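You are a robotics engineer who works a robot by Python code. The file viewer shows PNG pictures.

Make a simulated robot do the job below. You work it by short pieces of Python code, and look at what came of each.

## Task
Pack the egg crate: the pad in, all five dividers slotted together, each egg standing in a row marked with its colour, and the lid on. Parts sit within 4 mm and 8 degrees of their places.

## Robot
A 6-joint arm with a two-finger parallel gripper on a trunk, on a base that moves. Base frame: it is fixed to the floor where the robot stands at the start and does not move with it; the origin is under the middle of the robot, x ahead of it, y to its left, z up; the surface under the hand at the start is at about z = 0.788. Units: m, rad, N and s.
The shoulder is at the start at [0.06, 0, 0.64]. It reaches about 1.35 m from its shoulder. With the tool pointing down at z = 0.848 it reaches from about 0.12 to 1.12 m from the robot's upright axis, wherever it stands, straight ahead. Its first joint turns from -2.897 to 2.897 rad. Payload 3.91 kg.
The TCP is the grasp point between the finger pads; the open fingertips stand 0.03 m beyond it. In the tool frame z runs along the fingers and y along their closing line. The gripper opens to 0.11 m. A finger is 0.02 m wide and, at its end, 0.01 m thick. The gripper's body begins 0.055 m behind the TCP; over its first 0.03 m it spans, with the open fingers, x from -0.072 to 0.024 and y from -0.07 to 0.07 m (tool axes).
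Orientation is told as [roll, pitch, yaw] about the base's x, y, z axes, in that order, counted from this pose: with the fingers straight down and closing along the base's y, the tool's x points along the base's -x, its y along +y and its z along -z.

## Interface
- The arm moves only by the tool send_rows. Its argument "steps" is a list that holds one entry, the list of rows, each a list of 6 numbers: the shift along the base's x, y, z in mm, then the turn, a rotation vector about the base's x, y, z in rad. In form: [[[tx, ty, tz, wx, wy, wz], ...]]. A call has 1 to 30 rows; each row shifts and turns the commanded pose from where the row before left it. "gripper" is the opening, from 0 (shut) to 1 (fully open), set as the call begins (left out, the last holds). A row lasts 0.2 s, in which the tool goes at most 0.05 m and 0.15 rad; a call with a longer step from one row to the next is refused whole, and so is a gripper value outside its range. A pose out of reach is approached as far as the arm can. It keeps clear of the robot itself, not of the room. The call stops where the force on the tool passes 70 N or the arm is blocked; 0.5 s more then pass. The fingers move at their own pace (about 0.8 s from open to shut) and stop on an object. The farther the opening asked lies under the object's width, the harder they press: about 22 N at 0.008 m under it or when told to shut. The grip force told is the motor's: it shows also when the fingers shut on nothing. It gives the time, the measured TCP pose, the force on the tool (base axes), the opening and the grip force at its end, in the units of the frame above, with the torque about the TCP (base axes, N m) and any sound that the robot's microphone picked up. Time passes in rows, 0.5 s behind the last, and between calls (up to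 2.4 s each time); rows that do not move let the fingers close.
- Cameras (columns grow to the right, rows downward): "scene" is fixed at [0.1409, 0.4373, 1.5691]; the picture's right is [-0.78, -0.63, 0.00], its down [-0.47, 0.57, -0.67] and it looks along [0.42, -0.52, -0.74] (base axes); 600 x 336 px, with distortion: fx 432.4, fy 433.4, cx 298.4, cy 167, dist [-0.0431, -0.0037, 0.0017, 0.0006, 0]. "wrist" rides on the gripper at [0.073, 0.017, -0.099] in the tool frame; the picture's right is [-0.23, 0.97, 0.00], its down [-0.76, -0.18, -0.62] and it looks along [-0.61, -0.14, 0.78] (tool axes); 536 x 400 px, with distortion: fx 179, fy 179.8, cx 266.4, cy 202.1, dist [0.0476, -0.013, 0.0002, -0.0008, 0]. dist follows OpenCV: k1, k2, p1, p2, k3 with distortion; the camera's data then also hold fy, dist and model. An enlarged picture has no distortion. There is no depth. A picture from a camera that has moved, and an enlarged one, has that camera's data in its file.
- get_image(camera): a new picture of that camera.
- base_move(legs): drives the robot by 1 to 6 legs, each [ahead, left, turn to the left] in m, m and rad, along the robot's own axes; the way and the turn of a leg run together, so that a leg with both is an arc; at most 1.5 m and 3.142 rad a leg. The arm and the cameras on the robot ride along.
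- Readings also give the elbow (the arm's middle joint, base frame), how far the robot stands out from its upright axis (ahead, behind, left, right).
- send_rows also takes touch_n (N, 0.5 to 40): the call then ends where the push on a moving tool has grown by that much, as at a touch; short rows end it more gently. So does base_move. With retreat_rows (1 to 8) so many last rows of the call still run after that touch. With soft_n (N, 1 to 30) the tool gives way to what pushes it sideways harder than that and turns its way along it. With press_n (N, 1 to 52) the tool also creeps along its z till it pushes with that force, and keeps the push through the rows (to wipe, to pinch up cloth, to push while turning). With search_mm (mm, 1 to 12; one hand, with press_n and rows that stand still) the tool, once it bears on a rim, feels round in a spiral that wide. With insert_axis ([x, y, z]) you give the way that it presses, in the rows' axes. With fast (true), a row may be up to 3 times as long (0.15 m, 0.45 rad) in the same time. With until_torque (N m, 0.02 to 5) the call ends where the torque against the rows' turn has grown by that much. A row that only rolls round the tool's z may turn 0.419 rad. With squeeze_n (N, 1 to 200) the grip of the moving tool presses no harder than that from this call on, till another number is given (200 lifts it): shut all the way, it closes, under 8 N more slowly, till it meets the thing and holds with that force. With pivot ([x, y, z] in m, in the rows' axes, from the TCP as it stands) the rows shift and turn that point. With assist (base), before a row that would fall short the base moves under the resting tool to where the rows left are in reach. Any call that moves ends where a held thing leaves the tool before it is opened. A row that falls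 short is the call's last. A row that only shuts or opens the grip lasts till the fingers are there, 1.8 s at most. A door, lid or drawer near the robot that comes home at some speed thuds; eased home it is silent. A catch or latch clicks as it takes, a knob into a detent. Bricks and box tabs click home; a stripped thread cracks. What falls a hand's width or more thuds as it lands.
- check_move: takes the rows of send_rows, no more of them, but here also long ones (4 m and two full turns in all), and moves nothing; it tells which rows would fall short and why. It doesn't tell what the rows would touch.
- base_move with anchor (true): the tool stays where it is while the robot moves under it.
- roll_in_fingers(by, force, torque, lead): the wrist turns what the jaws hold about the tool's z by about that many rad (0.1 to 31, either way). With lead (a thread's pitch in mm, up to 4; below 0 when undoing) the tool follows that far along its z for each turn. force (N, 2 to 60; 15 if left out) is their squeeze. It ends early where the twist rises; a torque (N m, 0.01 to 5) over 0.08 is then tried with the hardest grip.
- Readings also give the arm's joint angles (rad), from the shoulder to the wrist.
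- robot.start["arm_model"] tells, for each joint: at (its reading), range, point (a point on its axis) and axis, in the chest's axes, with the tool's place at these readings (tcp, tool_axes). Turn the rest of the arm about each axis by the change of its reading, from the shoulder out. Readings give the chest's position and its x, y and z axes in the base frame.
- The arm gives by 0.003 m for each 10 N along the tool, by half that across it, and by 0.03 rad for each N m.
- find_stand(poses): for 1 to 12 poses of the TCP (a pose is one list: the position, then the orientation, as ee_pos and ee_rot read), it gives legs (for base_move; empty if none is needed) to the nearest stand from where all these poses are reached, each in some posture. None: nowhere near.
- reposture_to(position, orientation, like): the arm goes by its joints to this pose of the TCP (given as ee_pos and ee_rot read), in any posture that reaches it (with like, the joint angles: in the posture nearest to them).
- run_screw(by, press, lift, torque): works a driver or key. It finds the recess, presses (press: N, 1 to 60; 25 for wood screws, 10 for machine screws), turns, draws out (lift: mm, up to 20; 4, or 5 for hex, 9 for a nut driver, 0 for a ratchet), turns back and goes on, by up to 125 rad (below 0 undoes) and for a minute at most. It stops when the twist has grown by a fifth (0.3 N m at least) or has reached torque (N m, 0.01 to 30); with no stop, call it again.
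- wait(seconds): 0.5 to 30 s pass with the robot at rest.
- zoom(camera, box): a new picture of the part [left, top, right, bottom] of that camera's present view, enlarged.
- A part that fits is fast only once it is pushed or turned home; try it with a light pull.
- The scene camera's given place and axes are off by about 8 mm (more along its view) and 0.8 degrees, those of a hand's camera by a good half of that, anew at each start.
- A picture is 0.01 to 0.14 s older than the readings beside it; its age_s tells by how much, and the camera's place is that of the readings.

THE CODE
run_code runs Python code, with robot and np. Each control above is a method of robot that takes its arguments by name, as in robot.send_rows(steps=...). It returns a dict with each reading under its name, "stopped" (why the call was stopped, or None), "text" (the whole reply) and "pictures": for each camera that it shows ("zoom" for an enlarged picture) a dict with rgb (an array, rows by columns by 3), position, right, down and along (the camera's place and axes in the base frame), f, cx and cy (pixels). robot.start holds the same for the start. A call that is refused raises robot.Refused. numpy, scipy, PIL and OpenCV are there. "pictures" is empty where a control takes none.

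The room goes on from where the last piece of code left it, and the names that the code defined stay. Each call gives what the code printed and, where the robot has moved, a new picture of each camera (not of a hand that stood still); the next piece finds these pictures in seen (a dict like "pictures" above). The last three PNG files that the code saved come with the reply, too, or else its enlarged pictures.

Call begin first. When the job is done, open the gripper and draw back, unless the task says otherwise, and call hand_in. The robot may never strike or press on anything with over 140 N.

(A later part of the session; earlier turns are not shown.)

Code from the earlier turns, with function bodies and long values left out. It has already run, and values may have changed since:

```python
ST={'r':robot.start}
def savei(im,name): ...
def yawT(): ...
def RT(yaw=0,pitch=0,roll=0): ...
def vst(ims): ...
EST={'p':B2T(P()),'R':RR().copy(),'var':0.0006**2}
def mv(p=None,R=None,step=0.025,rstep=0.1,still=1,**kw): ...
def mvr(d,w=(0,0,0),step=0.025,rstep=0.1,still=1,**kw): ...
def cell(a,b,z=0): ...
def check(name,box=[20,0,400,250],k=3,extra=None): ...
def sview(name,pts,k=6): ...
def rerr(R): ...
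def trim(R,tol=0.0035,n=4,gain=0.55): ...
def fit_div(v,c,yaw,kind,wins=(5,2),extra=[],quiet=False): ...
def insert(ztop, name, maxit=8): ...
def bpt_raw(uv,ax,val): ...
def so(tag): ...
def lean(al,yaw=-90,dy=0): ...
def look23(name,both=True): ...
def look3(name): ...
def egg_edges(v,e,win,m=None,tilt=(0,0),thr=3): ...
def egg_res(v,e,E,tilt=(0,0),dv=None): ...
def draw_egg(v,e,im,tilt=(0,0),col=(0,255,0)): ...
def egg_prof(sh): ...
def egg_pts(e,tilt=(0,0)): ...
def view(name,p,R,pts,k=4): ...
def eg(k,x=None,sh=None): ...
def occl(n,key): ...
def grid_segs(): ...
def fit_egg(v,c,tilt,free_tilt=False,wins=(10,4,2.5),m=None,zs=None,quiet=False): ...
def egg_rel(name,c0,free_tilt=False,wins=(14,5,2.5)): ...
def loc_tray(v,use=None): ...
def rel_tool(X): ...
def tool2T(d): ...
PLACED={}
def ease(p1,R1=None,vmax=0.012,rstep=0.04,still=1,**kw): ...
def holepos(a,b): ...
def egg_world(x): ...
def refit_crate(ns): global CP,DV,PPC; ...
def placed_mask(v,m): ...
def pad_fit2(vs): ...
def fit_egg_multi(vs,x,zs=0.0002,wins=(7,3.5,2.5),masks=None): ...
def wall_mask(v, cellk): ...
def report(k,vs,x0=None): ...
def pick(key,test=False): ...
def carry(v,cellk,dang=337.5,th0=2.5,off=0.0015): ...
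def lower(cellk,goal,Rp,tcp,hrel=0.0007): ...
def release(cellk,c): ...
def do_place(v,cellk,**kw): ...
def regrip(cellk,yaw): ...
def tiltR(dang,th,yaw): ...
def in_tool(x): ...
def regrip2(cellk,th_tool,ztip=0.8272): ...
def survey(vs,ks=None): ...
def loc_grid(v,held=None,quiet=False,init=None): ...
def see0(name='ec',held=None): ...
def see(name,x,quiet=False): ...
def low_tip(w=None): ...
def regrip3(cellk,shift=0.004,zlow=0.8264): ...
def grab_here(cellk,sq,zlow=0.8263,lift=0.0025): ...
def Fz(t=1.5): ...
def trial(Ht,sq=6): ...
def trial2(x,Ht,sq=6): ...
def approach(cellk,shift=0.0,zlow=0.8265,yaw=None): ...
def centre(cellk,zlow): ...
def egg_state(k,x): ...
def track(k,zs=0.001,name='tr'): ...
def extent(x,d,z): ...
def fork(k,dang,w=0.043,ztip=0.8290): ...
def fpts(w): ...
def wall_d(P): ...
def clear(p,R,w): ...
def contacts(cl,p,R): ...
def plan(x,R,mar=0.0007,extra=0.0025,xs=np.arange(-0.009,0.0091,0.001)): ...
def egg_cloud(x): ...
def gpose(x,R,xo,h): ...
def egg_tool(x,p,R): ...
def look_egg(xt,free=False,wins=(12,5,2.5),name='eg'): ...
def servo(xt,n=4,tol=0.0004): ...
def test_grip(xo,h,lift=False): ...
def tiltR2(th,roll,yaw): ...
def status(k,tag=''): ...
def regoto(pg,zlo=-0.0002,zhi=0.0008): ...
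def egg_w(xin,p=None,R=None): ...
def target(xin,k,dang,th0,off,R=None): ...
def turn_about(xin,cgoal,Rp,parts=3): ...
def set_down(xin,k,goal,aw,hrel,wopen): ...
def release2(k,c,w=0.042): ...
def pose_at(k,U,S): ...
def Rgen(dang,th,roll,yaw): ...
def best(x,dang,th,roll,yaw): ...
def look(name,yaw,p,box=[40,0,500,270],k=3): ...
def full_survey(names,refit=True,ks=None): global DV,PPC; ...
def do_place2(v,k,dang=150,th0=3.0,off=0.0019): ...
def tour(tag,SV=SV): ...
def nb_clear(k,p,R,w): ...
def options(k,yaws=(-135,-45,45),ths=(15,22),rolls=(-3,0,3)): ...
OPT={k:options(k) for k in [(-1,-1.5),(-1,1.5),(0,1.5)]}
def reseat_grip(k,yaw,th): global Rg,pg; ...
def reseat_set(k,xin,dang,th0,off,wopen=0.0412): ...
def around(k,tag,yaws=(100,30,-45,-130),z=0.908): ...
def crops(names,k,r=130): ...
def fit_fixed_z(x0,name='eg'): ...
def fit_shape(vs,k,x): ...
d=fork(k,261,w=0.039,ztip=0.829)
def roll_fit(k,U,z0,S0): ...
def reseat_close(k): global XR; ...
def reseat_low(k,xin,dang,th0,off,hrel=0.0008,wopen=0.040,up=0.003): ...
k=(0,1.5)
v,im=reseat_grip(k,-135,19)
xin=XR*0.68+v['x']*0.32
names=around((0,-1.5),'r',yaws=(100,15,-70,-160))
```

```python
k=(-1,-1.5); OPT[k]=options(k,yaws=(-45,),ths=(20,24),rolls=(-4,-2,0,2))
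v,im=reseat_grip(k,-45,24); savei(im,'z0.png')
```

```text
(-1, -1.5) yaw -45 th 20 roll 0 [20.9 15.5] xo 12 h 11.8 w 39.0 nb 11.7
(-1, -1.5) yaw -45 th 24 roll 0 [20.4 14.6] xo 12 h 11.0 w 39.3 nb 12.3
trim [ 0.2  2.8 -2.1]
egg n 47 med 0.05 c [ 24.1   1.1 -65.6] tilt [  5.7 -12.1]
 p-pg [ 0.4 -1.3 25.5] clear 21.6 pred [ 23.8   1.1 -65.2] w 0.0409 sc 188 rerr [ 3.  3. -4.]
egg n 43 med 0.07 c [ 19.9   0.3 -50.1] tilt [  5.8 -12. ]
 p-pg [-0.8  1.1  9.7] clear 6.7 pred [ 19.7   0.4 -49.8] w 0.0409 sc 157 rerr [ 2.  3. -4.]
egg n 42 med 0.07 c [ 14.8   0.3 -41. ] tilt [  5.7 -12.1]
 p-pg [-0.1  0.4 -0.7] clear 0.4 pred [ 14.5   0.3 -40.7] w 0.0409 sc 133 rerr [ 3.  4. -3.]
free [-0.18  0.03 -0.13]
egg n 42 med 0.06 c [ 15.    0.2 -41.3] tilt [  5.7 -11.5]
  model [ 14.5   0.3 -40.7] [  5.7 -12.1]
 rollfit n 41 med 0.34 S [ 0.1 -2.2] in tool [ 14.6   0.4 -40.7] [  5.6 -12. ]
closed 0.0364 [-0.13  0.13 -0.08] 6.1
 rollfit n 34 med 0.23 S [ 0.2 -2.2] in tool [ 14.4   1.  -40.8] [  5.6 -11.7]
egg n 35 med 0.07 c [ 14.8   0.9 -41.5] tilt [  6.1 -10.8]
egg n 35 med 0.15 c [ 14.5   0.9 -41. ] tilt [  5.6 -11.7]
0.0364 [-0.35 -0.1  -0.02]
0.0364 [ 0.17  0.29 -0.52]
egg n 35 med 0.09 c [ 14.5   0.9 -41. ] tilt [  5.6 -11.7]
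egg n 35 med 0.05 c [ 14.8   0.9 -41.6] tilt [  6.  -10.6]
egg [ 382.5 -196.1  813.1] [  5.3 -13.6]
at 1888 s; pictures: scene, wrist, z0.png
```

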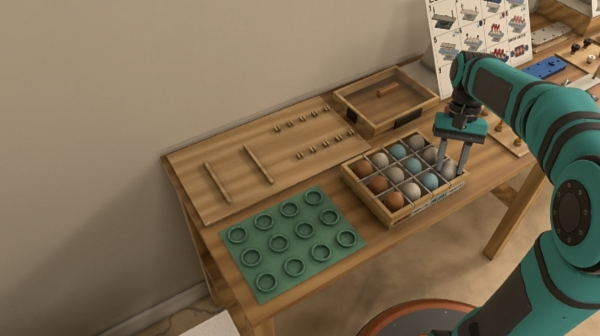

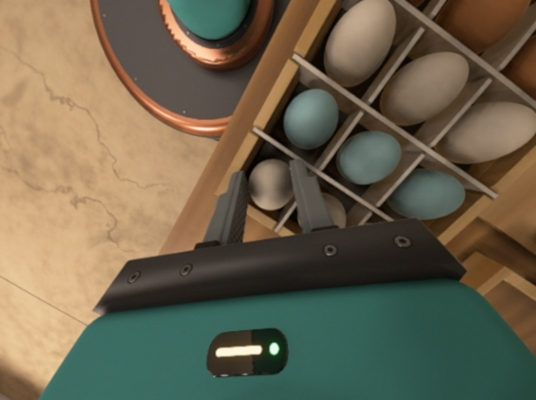

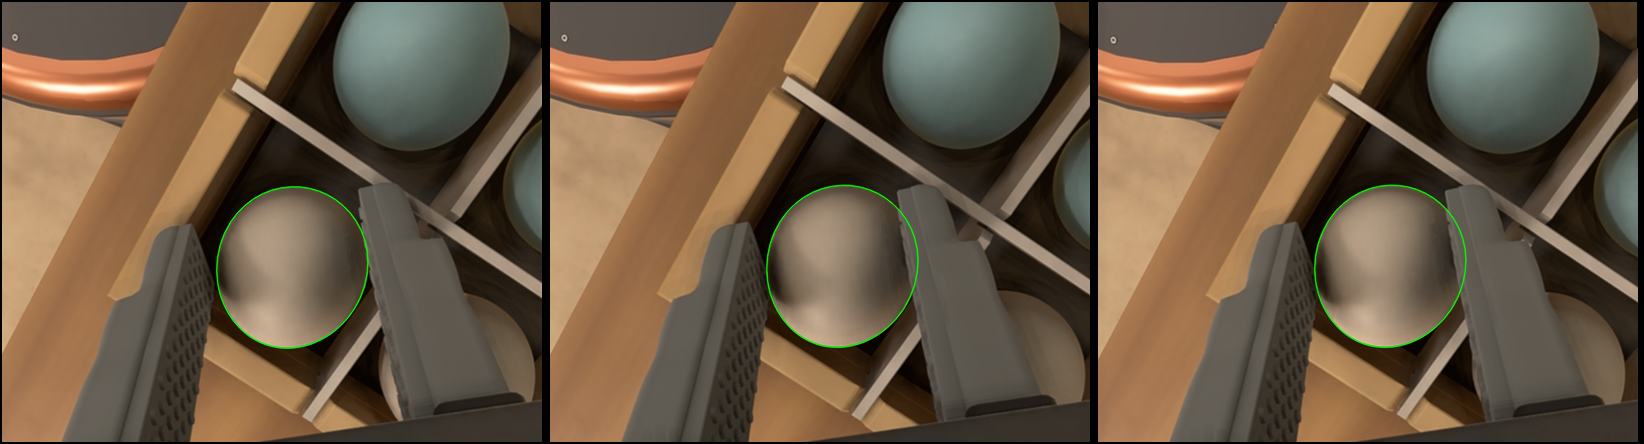

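```python
xin=XR*0.6+v['x']*0.4
savei(reseat_low(k,xin,240,3.8,0.0016,hrel=0.0010,wopen=0.0405,up=0.004),'z1.png')
k=(0,-1.5); OPT[k]=options(k,yaws=(-45,),ths=(22,),rolls=(-4,-2,0,2))
v,im=reseat_grip(k,-45,22); savei(im,'z0.png')
```

```text
now [ 382.5 -196.1  813.6] [  5.1 -13. ]
hrel 0.003400000000000001 nb 0.006829070084810931
  turn 1 [ 0.3  0.2 -0.3] [ 1.5 -8.6] 0.0364
  turn 2 [ 0.2 -0.3  0.4] [-1.8 -3.3] 0.0364
egg n 35 med 0.06 c [ 14.8   0.9 -41.6] tilt [  6.1 -10.6]
  err [-0.8  0.3  4.7] lean [-1.8 -3.2] clear 1.7
  err [-0.7  0.6  3.5] lean [-1.9 -3. ] clear 0.5
  err [-0.3 -0.5  3.4] lean [-1.8 -3.1] clear 0.6
  err [-0.3 -0.5  3.4] lean [-1.8 -3.1] clear 0.6
  err [-0.2 -0.2  3.2] lean [-1.8 -3. ] clear 0.4
[-0.14 -0.13 -0.52] 0.0364
grid n 201 med 0.22 dv [ 0.9 -1.8  0.4  4.2  1.2 -0.1]
(-1, -1.5) n [48] med 0.06 off [-1.6 -2.2] lean(u,v) [-3.2 -4.2] |lean| 5.3 z 811.3
S [-1.3 -1.9] U [-0.2 -0.5]
(0, -1.5) yaw -45 th 22 roll 2 [20.  13.2] xo 11 h 11.4 w 39.5 nb 8.2
trim [ 1.9 -3.2  1.6]
egg n 47 med 0.06 c [ 23.2   0.8 -66.8] tilt [  7.  -13.1]
 p-pg [ 1.1  0.1 26.6] clear 22.6 pred [ 23.    0.8 -66.7] w 0.04 sc 243 rerr [ 2.  1. -2.]
egg n 42 med 0.07 c [ 17.1   1.9 -49.1] tilt [  7. -13.]
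 p-pg [-0.9 -0.4  7.9] clear 5.5 pred [ 16.9   2.  -49. ] w 0.04 sc 222 rerr [ 1.  1. -2.]
egg n 39 med 0.07 c [ 14.    0.9 -41.4] tilt [  7.  -13.1]
 p-pg [-0.4  0.1 -0.5] clear 0.6 pred [ 13.8   0.9 -41.2] w 0.04 sc 219 rerr [ 3.  2. -2.]
free [-0.27 -0.07  0.08]
egg n 39 med 0.06 c [ 14.1   0.9 -41.5] tilt [  6.7 -12.9]
  model [ 13.8   0.9 -41.2] [  7.  -13.1]
 rollfit n 39 med 0.26 S [ 0.1 -2. ] in tool [ 13.9   1.  -41.2] [  6.9 -12.9]
closed 0.0365 [ 0.16  0.03 -0.22] 6.6
 rollfit n 35 med 0.14 S [ 0.4 -2. ] in tool [ 14.1   0.9 -41.7] [  6.3 -11.9]
egg n 34 med 0.07 c [ 14.    1.  -41.6] tilt [  6.8 -12.1]
egg n 34 med 0.1 c [ 14.    0.9 -41.6] tilt [  6.3 -11.9]
0.0365 [ 0.14 -0.05 -0.12]
0.0365 [-0.21  0.13 -0.21]
egg n 34 med 0.07 c [ 14.    0.9 -41.6] tilt [  6.3 -11.9]
egg n 34 med 0.06 c [ 13.9   1.  -41.5] tilt [  6.7 -12.2]
egg [ 438.4 -195.7  813.9] [  3.4 -10.2]
at 1925 s; pictures: scene, wrist, z1.png, z0.png
```

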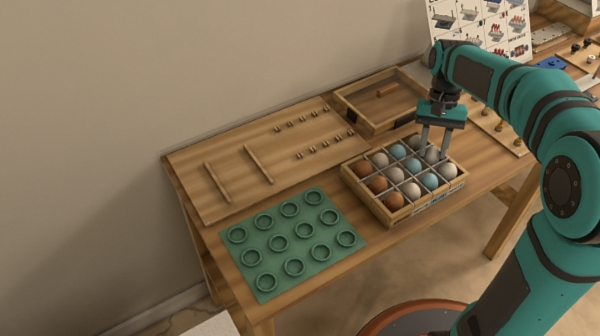

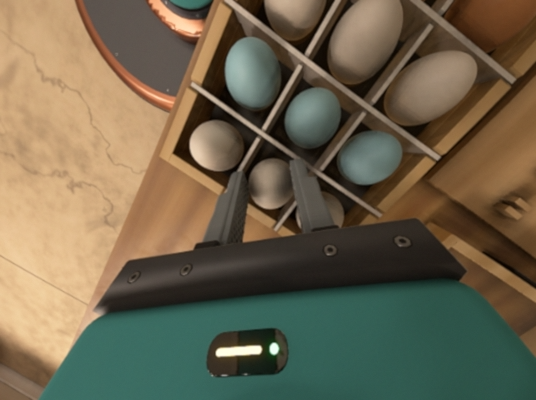

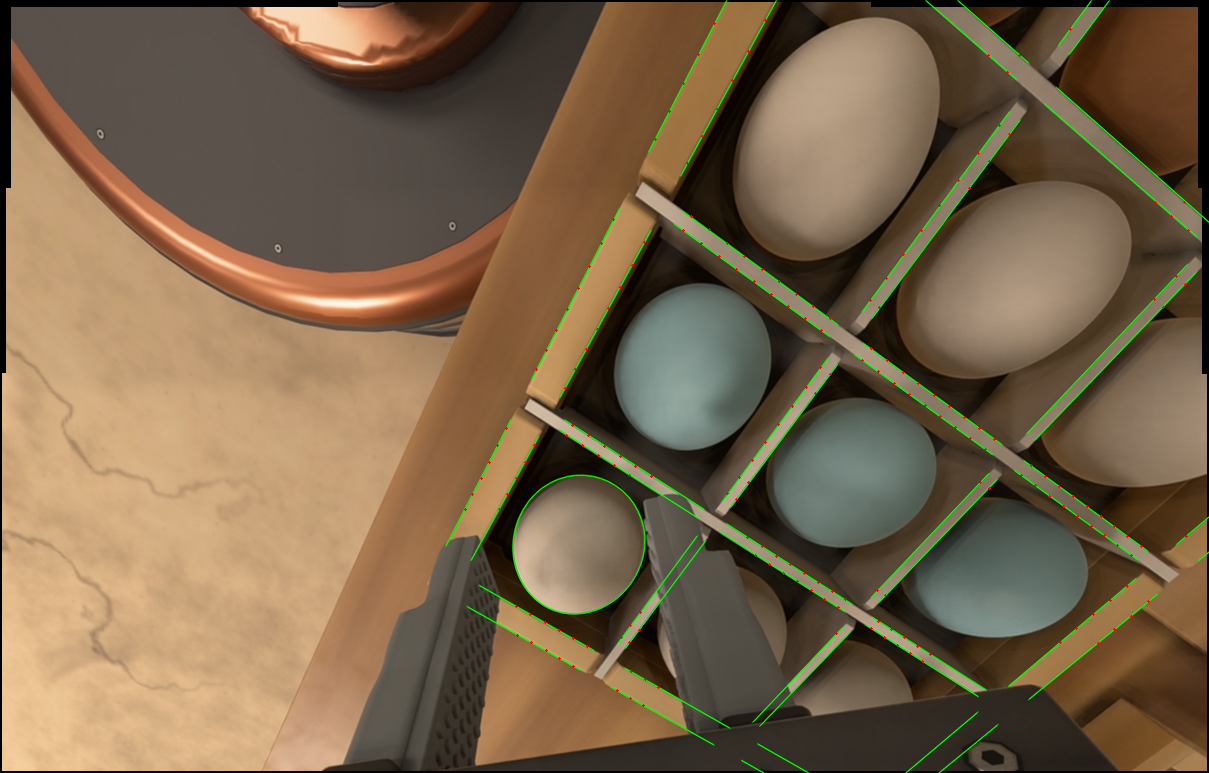

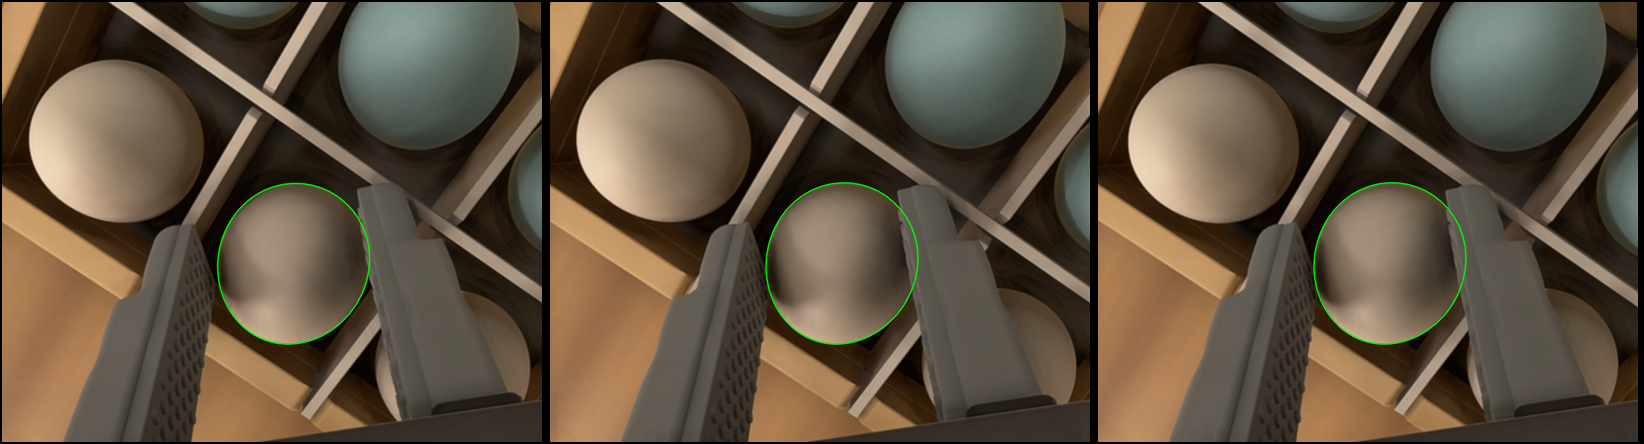

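```python
xin=XR*0.5+v['x']*0.5
savei(reseat_low(k,xin,240,3.8,0.0016,hrel=0.0010,wopen=0.0405,up=0.004),'z1.png')
names=around((0,-0.5),'r',yaws=(100,15,-70,-160)); full_survey(names,refit=False,ks=[(a,b) for b in (0.5,-0.5,-1.5) for a in (-1,0,1)])
savei(vst([crops(names,(a,-0.5)) for a in (-1,0,1)]),'z0.png')
```

```text
now [ 438.4 -195.7  813.8] [  3.7 -10.1]
hrel 0.003200000000000001 nb 0.004343162493942601
  turn 1 [-0.6 -0.4 -0.1] [ 1.2 -6.5] 0.0365
  turn 2 [-0.8  0.7  0.3] [-1.8 -3.5] 0.0365
egg n 34 med 0.04 c [ 13.9   1.  -41.5] tilt [  6.9 -12.3]
  err [0.2 0.5 4.7] lean [-1.8 -3.5] clear 1.9
  err [0.4 0.5 3.4] lean [-1.8 -3.4] clear 0.7
  err [0.4 0.5 3.4] lean [-1.9 -3.4] clear 0.7
  err [-1.  -0.2  2.9] lean [-1.9 -3.5] clear 0.4
  err [-0.  -0.7  3.5] lean [-1.8 -3.5] clear 1.1
  err [ 0.1 -0.6  3.1] lean [-1.8 -3.5] clear 0.7
  err [0.8 0.3 3.7] lean [-1.8 -3.4] clear 1.0
  err [-0.4  0.   3.4] lean [-1.9 -3.4] clear 0.8
[-0.12  0.08 -0.76] 0.0363
grid n 258 med 0.25 dv [ 0.3  0.3  1.  -0.3  2.7  0.2]
(0, -1.5) n [46] med 0.07 off [-1.2 -2.6] lean(u,v) [-3.4 -6.7] |lean| 7.6 z 811.2
S [-1.  -2.2] U [0.2 0.1]
grid n 346 med 0.3 dv [-0.5  0.5  0.6  1.  -2.1  0.2]
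grid n 280 med 0.2 dv [ 1.7  0.1 -0.2 -0.3  2.9  1.4]
grid n 335 med 0.23 dv [-0.3 -0.   0.4  0.4  1.9 -1.6]
grid n 241 med 0.18 dv [-0.5 -0.7  0.3  0.   4.2 -0.7]
(-1, 0.5) [22, 60, 60, 38] 0.24 z 811.0 lean [-1.1  4.9] 5.0 S [-1.7  2. ] U [-1.3  0.3] from cell [-0.4  1.5]
(0, 0.5) [50, 60, 32, 36] 0.22 z 810.9 lean [-2.2  5. ] 5.5 S [-1.5  2.1] U [-0.7  0.4] from cell [-0.2  1.6]
(1, 0.5) [60, 55, 41, 29] 0.3 z 810.9 lean [-1.3  5.1] 5.3 S [-1.6  2.2] U [-1.1  0.5] from cell [-0.3  1.7]
(-1, -0.5) [41, 48, 60, 33] 0.19 z 811.1 lean [-1.7  6.3] 6.5 S [-1.2  1.9] U [-0.7 -0.2] from cell [0.  1.5]
(0, -0.5) [48, 47, 49, 52] 0.2 z 810.9 lean [-1.2  7.6] 7.7 S [-1.1  2.1] U [-0.7 -0.5] from cell [0.2 1.8]
(1, -0.5) [60, 23, 41, 49] 0.29 z 810.7 lean [-2.3  8.6] 8.9 S [-1.2  2.2] U [-0.5 -0.7] from cell [-0.  2.]
(-1, -1.5) [40, 25, 60, 60] 0.18 z 811.1 lean [-3.  -5.1] 6.0 S [-1.2 -1.8] U [-0.2 -0.1] from cell [-0. -3.]
(0, -1.5) [29, 43, 51, 56] 0.21 z 810.9 lean [-3.5 -7.6] 8.3 S [-0.9 -2. ] U [0.3 0.5] from cell [ 0.3 -3.4]
(1, -1.5) [60, 38, 26, 60] 0.22 z 811.0 lean [-4.5 -5.6] 7.2 S [-0.6 -1.9] U [ 0.9 -0. ] from cell [ 0.4 -3.2]
at 1962 s; pictures: scene, wrist, z1.png, z0.png
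```

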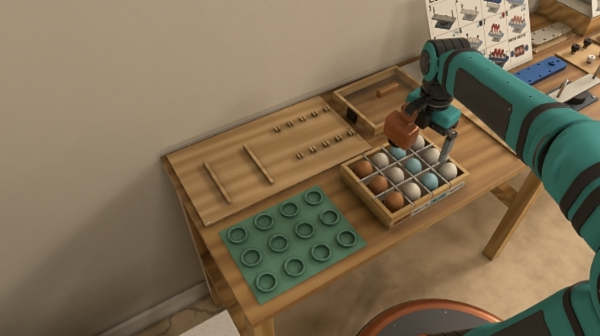

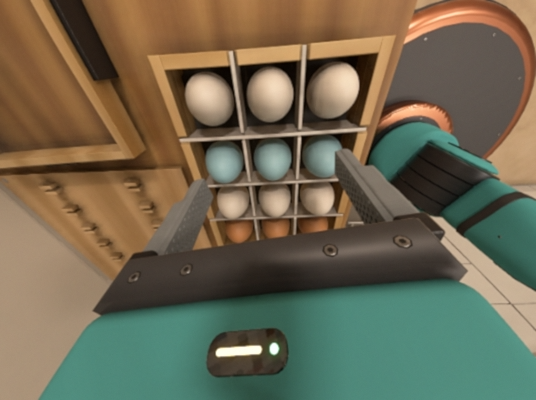

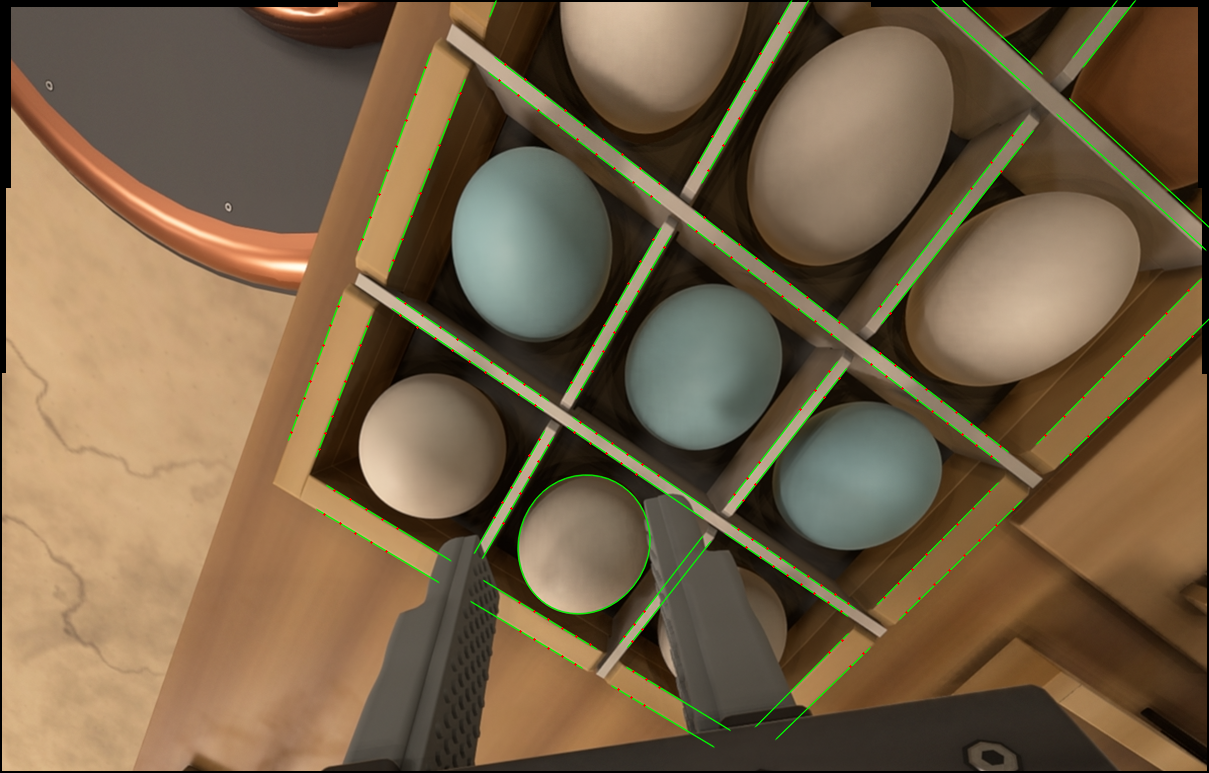

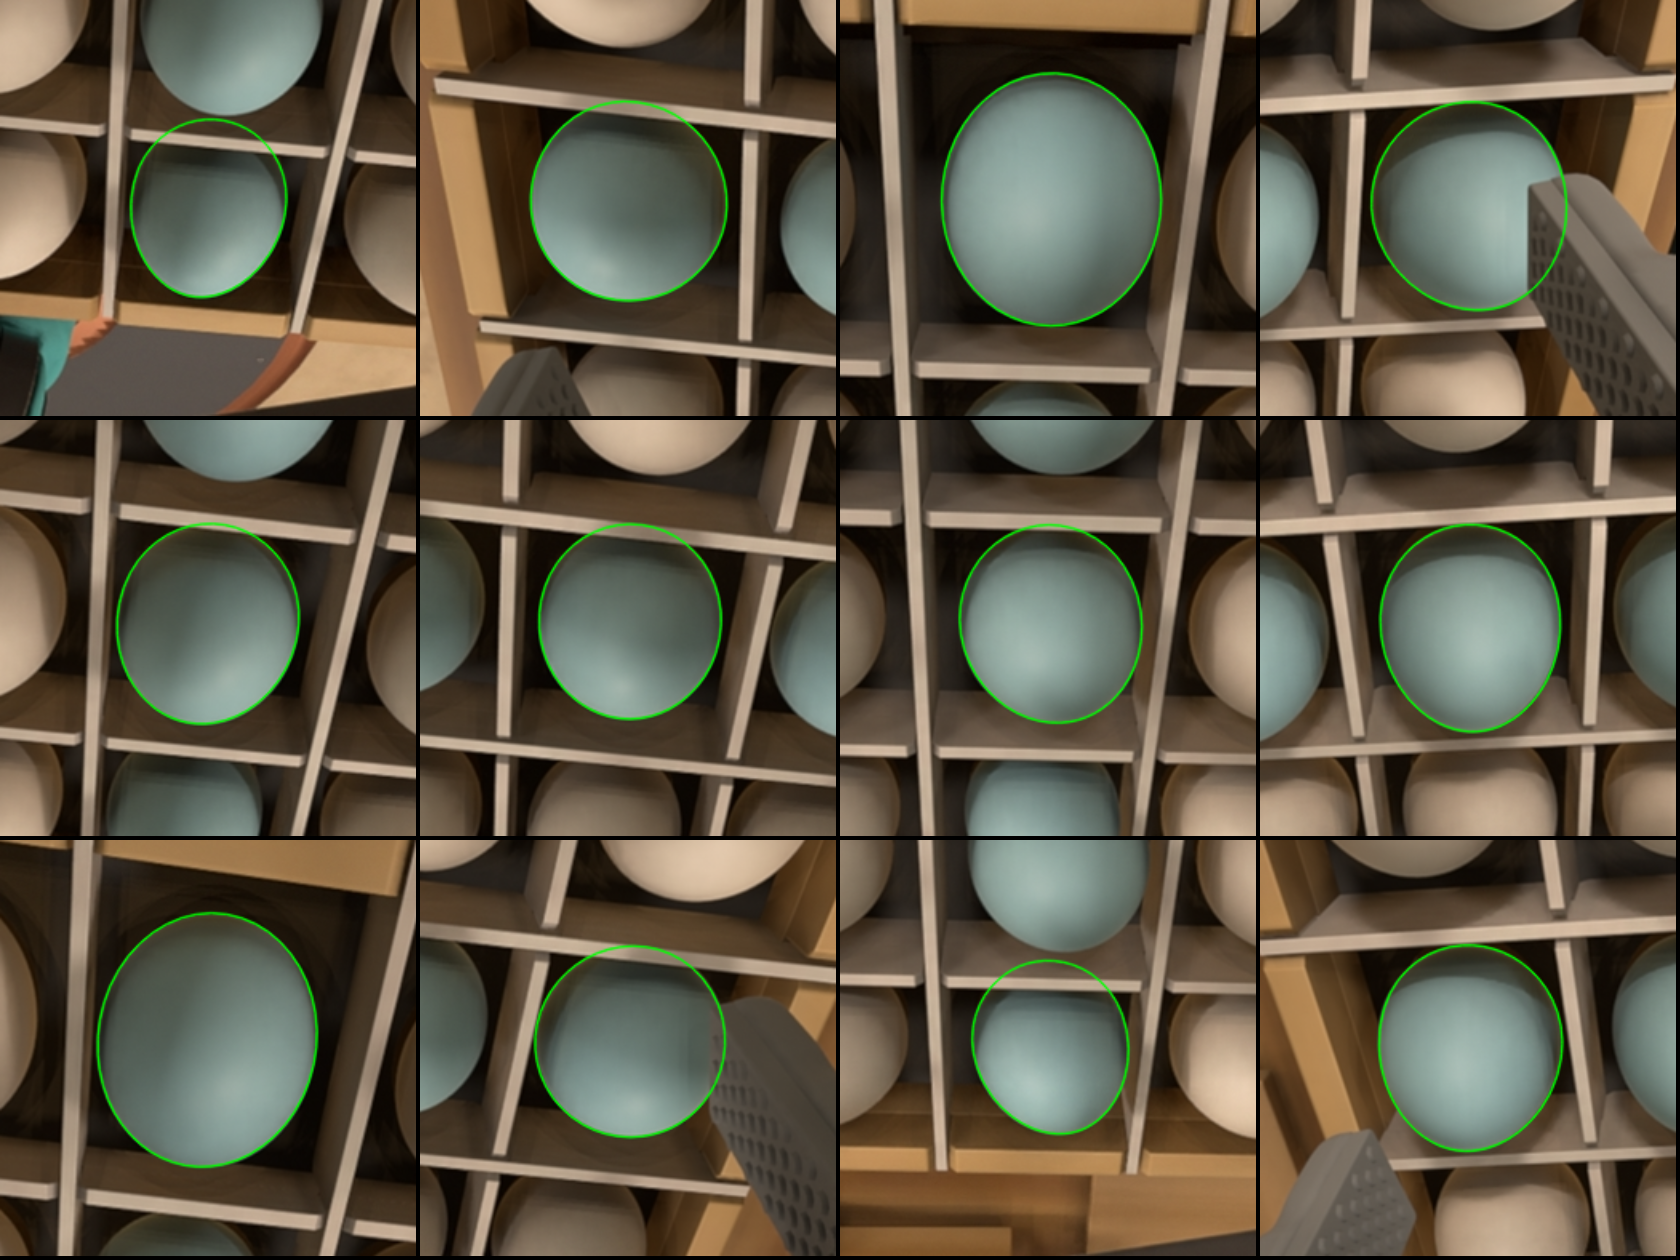

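```python
k=(0,-1.5); OPT[k]=options(k,yaws=(-135,),ths=(19,22),rolls=(-2,0,2))
v,im=reseat_grip(k,-135,19); savei(im,'z0.png')
```

```text
(0, -1.5) yaw -135 th 19 roll 0 [15.8 18.8] xo 10 h 12.6 w 38.9 nb 6.1
(0, -1.5) yaw -135 th 22 roll 0 [15.3 18.3] xo 10 h 12.2 w 39.1 nb 6.5
trim [-2.5  1.2 -4.5]
egg n 48 med 0.12 c [ 20.8   0.2 -68.5] tilt [ -2.9 -11.2]
 p-pg [-0.8  0.1 26.2] clear 23.6 pred [ 20.5   0.3 -68.1] w 0.0399 sc 255 rerr [ 1.  0. -5.]
egg n 42 med 0.15 c [ 16.2  -0.6 -51.1] tilt [ -3.  -11.3]
 p-pg [0.7 0.4 8.2] clear 5.9 pred [ 15.9  -0.5 -50.6] w 0.0399 sc 208 rerr [ 1. -1. -5.]
egg n 41 med 0.17 c [ 13.   -0.4 -43.1] tilt [ -3.  -11.2]
 p-pg [ 0.3  0.3 -0.3] clear 0.6 pred [ 12.7  -0.3 -42.7] w 0.0399 sc 195 rerr [-1.  0. -5.]
free [ 0.07 -0.01 -0.27]
egg n 40 med 0.06 c [ 13.2  -0.6 -43.7] tilt [ -3.9 -10. ]
  model [ 12.7  -0.3 -42.7] [ -3.  -11.2]
 rollfit n 41 med 0.26 S [-0.8 -2.1] in tool [ 12.6  -0.3 -42.7] [ -3.2 -11.1]
closed 0.0361 [ 0.09 -0.01  0.12] 6.5
 rollfit n 33 med 0.19 S [-0.9 -2. ] in tool [ 12.8  -0.1 -42.6] [ -2.8 -11.1]
egg n 36 med 0.05 c [ 13.3  -0.4 -43.7] tilt [-3.8 -9.3]
egg n 36 med 0.18 c [ 12.9  -0.2 -42.7] tilt [ -2.8 -11.1]
0.0361 [ 0.23 -0.04 -0.02]
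0.0361 [ 0.14 -0.05 -0.59]
egg n 36 med 0.17 c [ 12.9  -0.2 -42.7] tilt [ -2.8 -11.1]
egg n 36 med 0.05 c [ 13.2  -0.4 -43.6] tilt [-3.8 -9.4]
egg [ 436.6 -196.2  813.1] [-4.  -9.4]
at 1994 s; pictures: scene, wrist, z0.png
```

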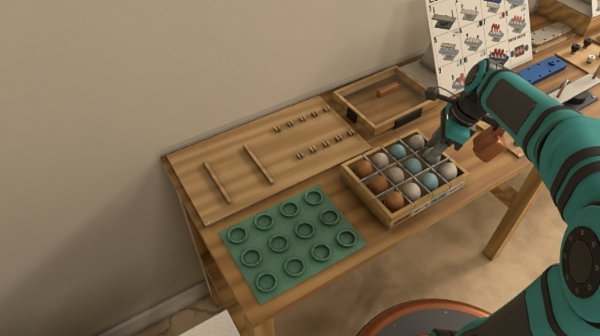

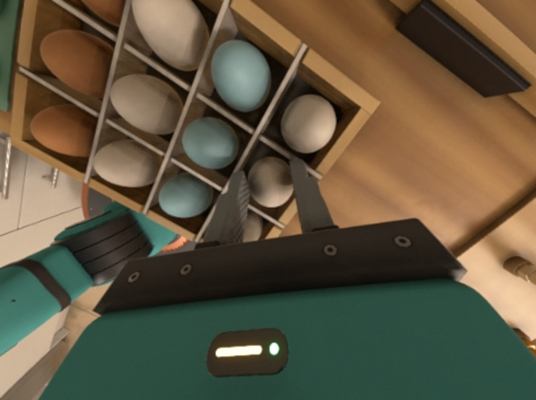

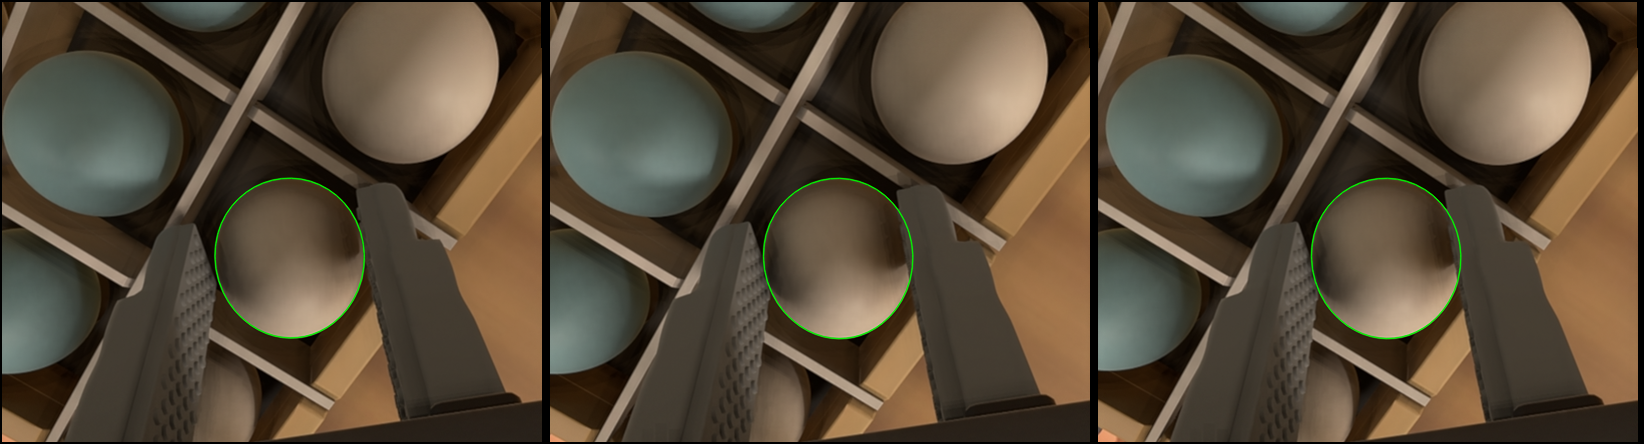

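```python
xin=XR*0.6+v['x']*0.4
savei(reseat_low(k,xin,238,3.5,0.0017,hrel=0.0008,wopen=0.0402),'z1.png')
k=(1,-1.5); PLACED[k]=pose_at(k,np.array([0.00065,0.0]),np.array([-0.0007,-0.0019])); PLACED[k][2]=0.8109
OPT[k]=options(k,yaws=(-135,),ths=(19,),rolls=(-2,0,2))
v,im=reseat_grip(k,-135,19); savei(im,'z0.png')
```

```text
now [ 436.7 -196.3  813.7] [-3.6 -8.3]
hrel 0.0017000000000000006 nb 0.00427728092672794
  turn 1 [-0.3 -0.7  0.2] [-3.  -5.6] 0.0361
  turn 2 [ 0.1  0.8 -0.2] [-1.6 -3. ] 0.0361
egg n 36 med 0.05 c [ 13.2  -0.4 -43.5] tilt [-3.8 -9.5]
  err [-0.2  0.3  4.3] lean [-1.6 -3. ] clear 3.1
  err [-0.5 -0.   2.2] lean [-1.6 -3. ] clear 1.2
  err [ 0.4 -0.3  1.9] lean [-1.6 -2.9] clear 1.0
  err [0.5 0.1 1.5] lean [-1.6 -2.9] clear 0.6
  err [ 0.1 -0.5  1.3] lean [-1.6 -3. ] clear 0.5
  err [ 0.1 -0.2  2. ] lean [-1.5 -2.9] clear 1.0
[ 0.05 -0.11 -0.59] 0.0361
grid n 245 med 0.26 dv [-0.  -0.6 -0.3  1.   0.4 -2.7]
(0, -1.5) n [46] med 0.11 off [-0.7 -2.7] lean(u,v) [-1.1 -5.1] |lean| 5.2 z 811.3
S [-0.6 -2.4] U [-0.3 -0.6]
(1, -1.5) yaw -135 th 19 roll 0 [16.2 17.5] xo 9 h 12.6 w 39.0 nb 12.1
trim [-2.6  3.9  1.2]
egg n 47 med 0.12 c [ 20.7   0.4 -68. ] tilt [ -1.1 -12.2]
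 p-pg [-0.1  0.6 26.4] clear 23.5 pred [ 20.6   0.5 -68. ] w 0.04 sc 178 rerr [ 1.  1. -1.]
egg n 43 med 0.12 c [ 13.6  -0.1 -51.3] tilt [ -1.1 -12. ]
 p-pg [-0.6 -0.6  8.2] clear 5.2 pred [ 13.4  -0.1 -51.2] w 0.04 sc 129 rerr [-2.  3. -1.]
egg n 40 med 0.17 c [ 11.4   0.  -43.5] tilt [ -1.1 -12.1]
 p-pg [-0.4 -0.2  0. ] clear 0.8 pred [ 11.2   0.1 -43.3] w 0.04 sc 113 rerr [ 0.  3. -1.]
free [-0.23 -0.01 -0.15]
egg n 41 med 0.07 c [ 11.8  -0.2 -44.3] tilt [ -2.1 -10.4]
  model [ 11.2   0.1 -43.3] [ -1.  -12.1]
 rollfit n 40 med 0.29 S [-0.7 -1.9] in tool [ 11.2   0.1 -43.3] [ -1.  -11.9]
closed 0.0354 [-0.03  0.01  0.76] 6.0
 rollfit n 32 med 0.14 S [-0.3 -1.9] in tool [ 11.3   0.4 -44. ] [ -1.7 -12.9]
egg n 32 med 0.04 c [ 11.9   0.1 -45.3] tilt [ -2.4 -10.2]
egg n 32 med 0.12 c [ 11.3   0.4 -43.9] tilt [ -1.7 -12.9]
0.0353 [ 0.04 -0.4   0.88]
0.0344 [ 0.05  0.31 -0.77]
egg n 32 med 0.1 c [ 11.3   0.3 -45. ] tilt [ -1.7 -12.9]
egg n 32 med 0.03 c [ 11.8   0.1 -46.1] tilt [ -1.4 -11. ]
egg [ 492.8 -194.9  811.3] [-4.2 -6.6]
at 2029 s; pictures: scene, wrist, z1.png, z0.png
```

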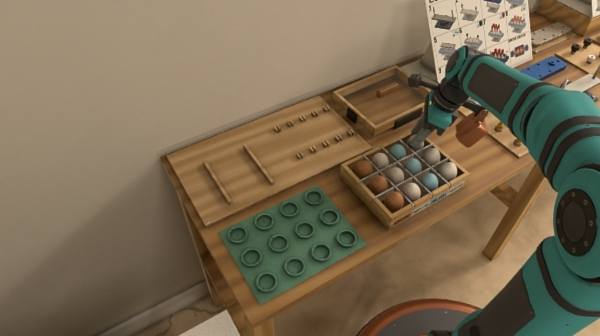

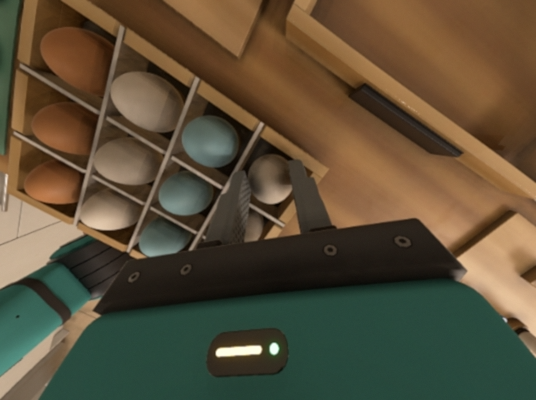

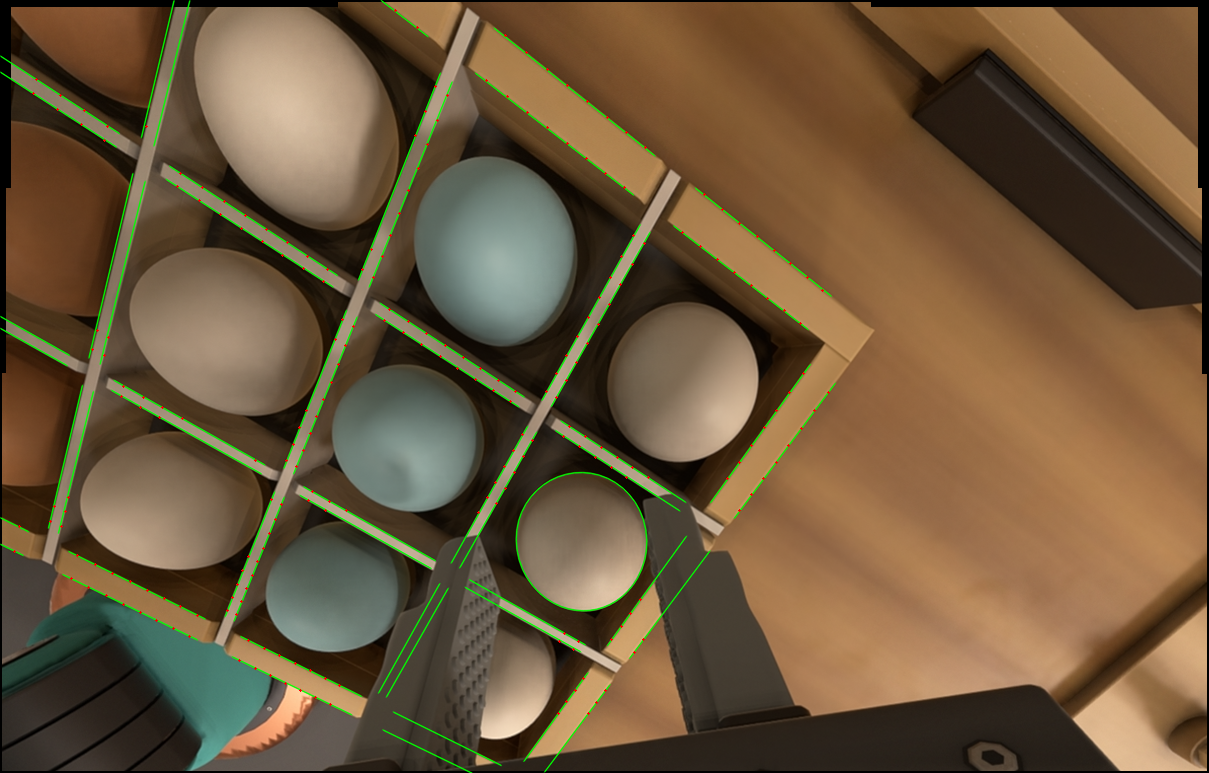

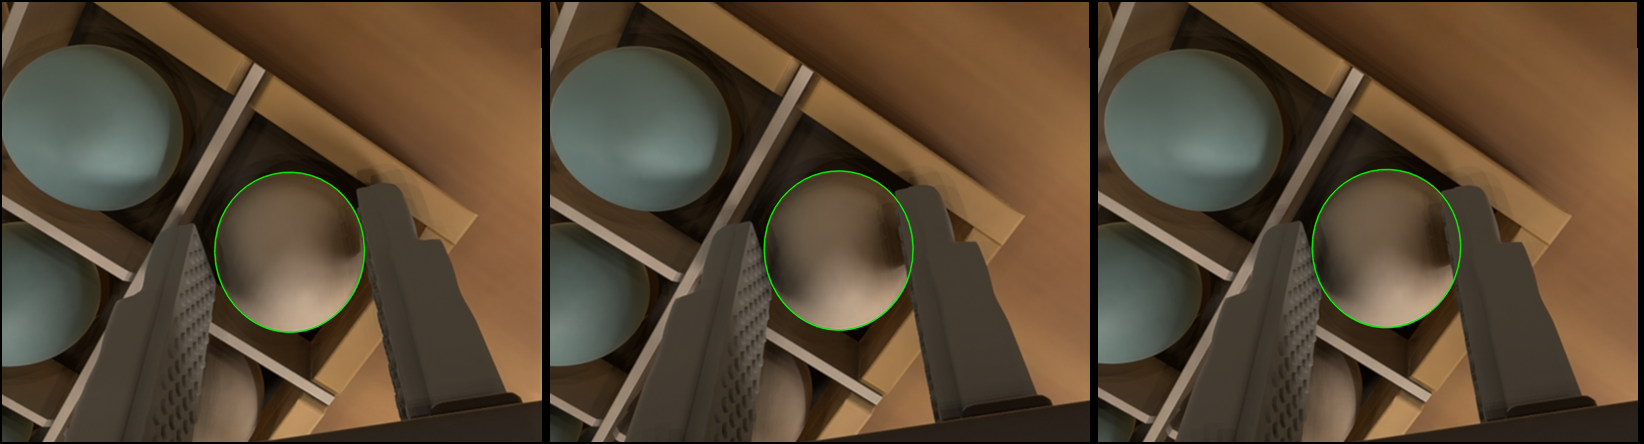

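```python
xin=np.r_[0.01145,0.00025,-0.0455,np.radians([-0.9,-12.0])]
savei(reseat_low(k,xin,238,3.5,0.0017,hrel=0.0008,wopen=0.0395),'z1.png')
def fork2(k,dang,w=0.0385,ztip=0.829):
    d=np.array([np.cos(np.radians(dang)),np.sin(np.radians(dang))]); x=PLACED[k]; lo,hi=extent(x,d,ztip-0.001); n_=np.array([-d[1],d[0]]); c_=d*(lo+hi)/2+n_*(n_@holepos(*k)[:2]); yaw=(dang+180)%180-90
    nb=[round(nb_clear(k,np.r_[c_+d*s,ztip+0.03],RT(yaw),w)*1000,1) for s in (0,0.004,0.008)]; print('nb',nb); assert min(nb)>1.5
    if EST['p'][2]<0.905: mvr([0,0,0.91-EST['p'][2]],step=0.01)
    mv(None,RT((yaw+yawT())/2),gripper=0.033/0.11)
    fork(k,dang,w=w,ztip=ztip); v=track(k); return d,v
k=(1,-0.5); d,v=fork2(k,255); savei(v['im'],'z0.png'); print(ST['r']['grip_width'])
def gaps(k,d):
    lo,hi=extent(PLACED[k],d,low_tip()-0.0008); w=ST['r']['grip_width']; s=EST['p'][:2]@d; print('gap behind',round((lo-(s-w/2))*1000,1),'ahead',round((s+w/2-hi)*1000,1)); return lo-(s-w/2)
gaps(k,d)
```

```text
now [ 493.  -194.9  812. ] [-3.9 -5.5]
hrel 0.0008 nb 0.012083984571453411
  turn 1 [0.  0.  0.1] [-3.  -4.4] 0.0344
  turn 2 [-0.2  0.3  0.1] [-2.  -3.1] 0.0344
egg n 32 med 0.02 c [ 11.7   0.1 -46. ] tilt [ -1.3 -11.3]
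  err [-0.4 -0.2  2.5] lean [-2. -3.] clear 3.2
  err [-0.  -0.   1.8] lean [-2. -3.] clear 3.0
  err [0.2 0.1 1.3] lean [-2. -3.] clear 2.9
[-0.03 -0.25 -0.55] 0.0344
grid n 168 med 0.23 dv [-0.2 -0.8  0.6  0.7 -3.2 -0.5]
(1, -1.5) n [50] med 0.09 off [-0.4  4.2] lean(u,v) [17.5 -5.8] |lean| 18.4 z 811.4
S [-1.7  4.6] U [-7.6  6.5]
nb [np.float64(6.4), np.float64(4.1), np.float64(1.2)]
Traceback (most recent call last):
  File "code162", line 9, in <module>
    k=(1,-0.5); d,v=fork2(k,255); savei(v['im'],'z0.png'); print(ST['r']['grip_width'])
                    ~~~~~^^^^^^^
  File "code162", line 5, in fork2
    nb=[round(nb_clear(k,np.r_[c_+d*s,ztip+0.03],RT(yaw),w)*1000,1) for s in (0,0.004,0.008)]; print('nb',nb); assert min(nb)>1.5
                                                                                                                      ^^^^^^^^^^^
AssertionError
at 2040 s; pictures: scene, wrist, z1.png
```

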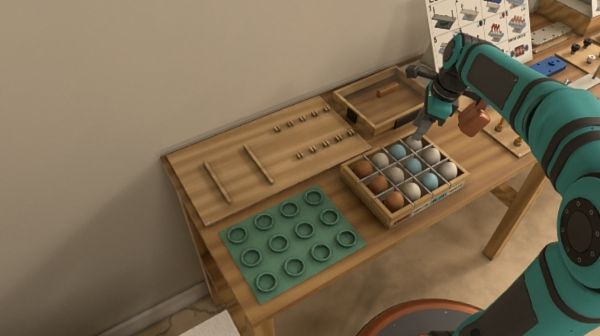

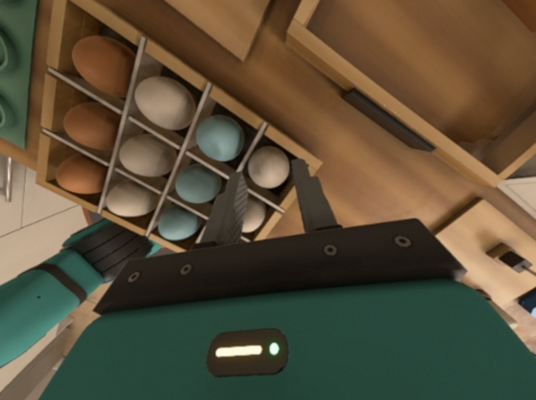

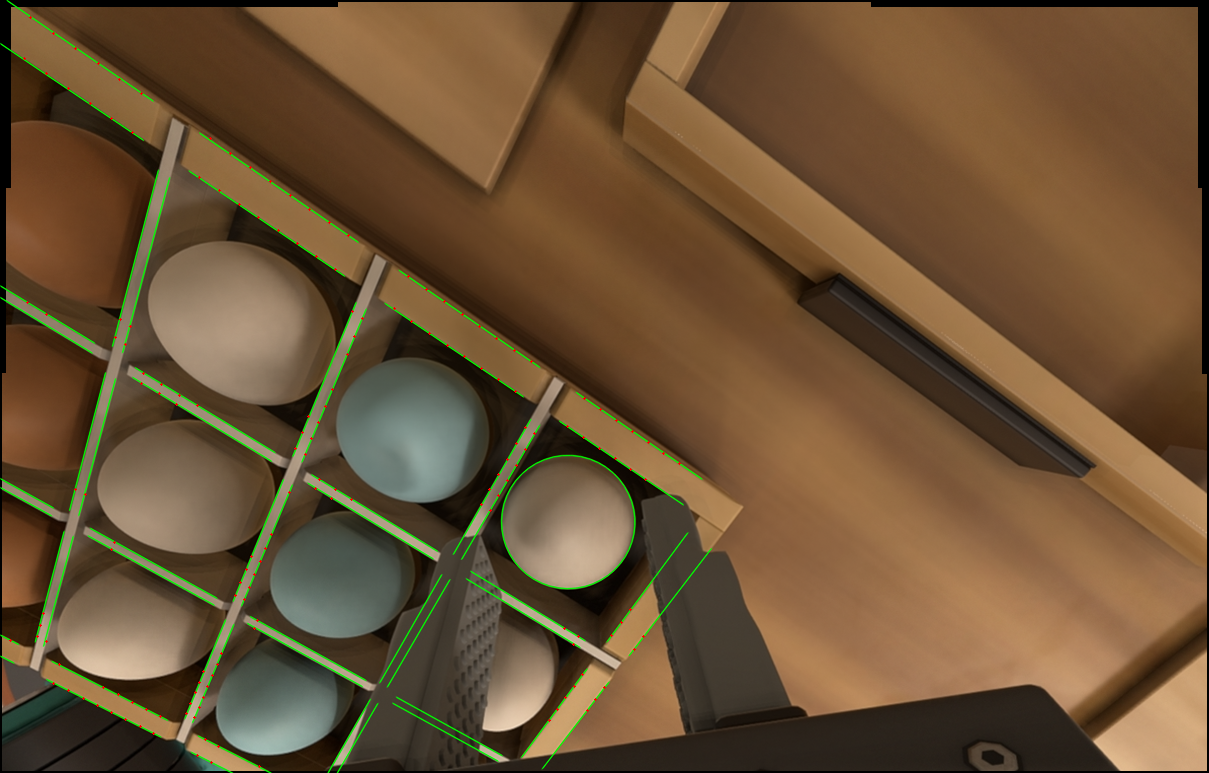

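```python
k=(1,-1.5); PLACED[k]=pose_at(k,np.array([-0.0005,-0.0008]),np.array([0.001,0.002])); PLACED[k][2]=0.8109
names=around((0,-1.5),'r',yaws=(100,15,-70,-160)); full_survey(names,refit=False,ks=[(a,b) for b in (-0.5,-1.5) for a in (-1,0,1)])
savei(crops(names,k),'z0.png')
```

```text
grid n 323 med 0.29 dv [-0.4 -0.2  0.5  0.1 -1.3 -1.1]
grid n 263 med 0.22 dv [1.2 0.8 0.6 0.2 2.6 0.7]
grid n 284 med 0.23 dv [ 1.1  0.9 -0.   0.5  1.3 -0.6]
grid n 158 med 0.2 dv [-0.6  0.   1.8  0.6  3.8 -1.2]
(-1, -0.5) [21, 60, 60, 37] 0.18 z 811.1 lean [-0.9  6. ] 6.0 S [-1.3  1.9] U [-1.  -0.1] from cell [0.1 1.5]
(0, -0.5) [49, 60, 31, 39] 0.23 z 810.9 lean [-1.   8.1] 8.1 S [-1.1  2. ] U [-0.7 -0.7] from cell [0.3 1.7]
(1, -0.5) [60, 55, 41, 30] 0.3 z 810.8 lean [-2.5  8.9] 9.2 S [-1.2  2.2] U [-0.4 -0.8] from cell [0. 2.]
(-1, -1.5) [37, 60, 60, 31] 0.17 z 811.2 lean [-1.5 -6.9] 7.1 S [-0.8 -2.3] U [-0.3  0. ] from cell [ 0.5 -3.7]
(0, -1.5) [47, 60, 49, 46] 0.16 z 811.0 lean [-2.3 -5.7] 6.2 S [-0.6 -2.3] U [ 0.2 -0.4] from cell [ 0.7 -3.6]
(1, -1.5) [59, 26, 41, 47] 0.21 z 810.4 lean [ 4.2 14.4] 15.0 S [-0.4  2.1] U [-1.8 -2.8] from cell [1.3 2.3]
at 2056 s; pictures: scene, wrist, z0.png
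```

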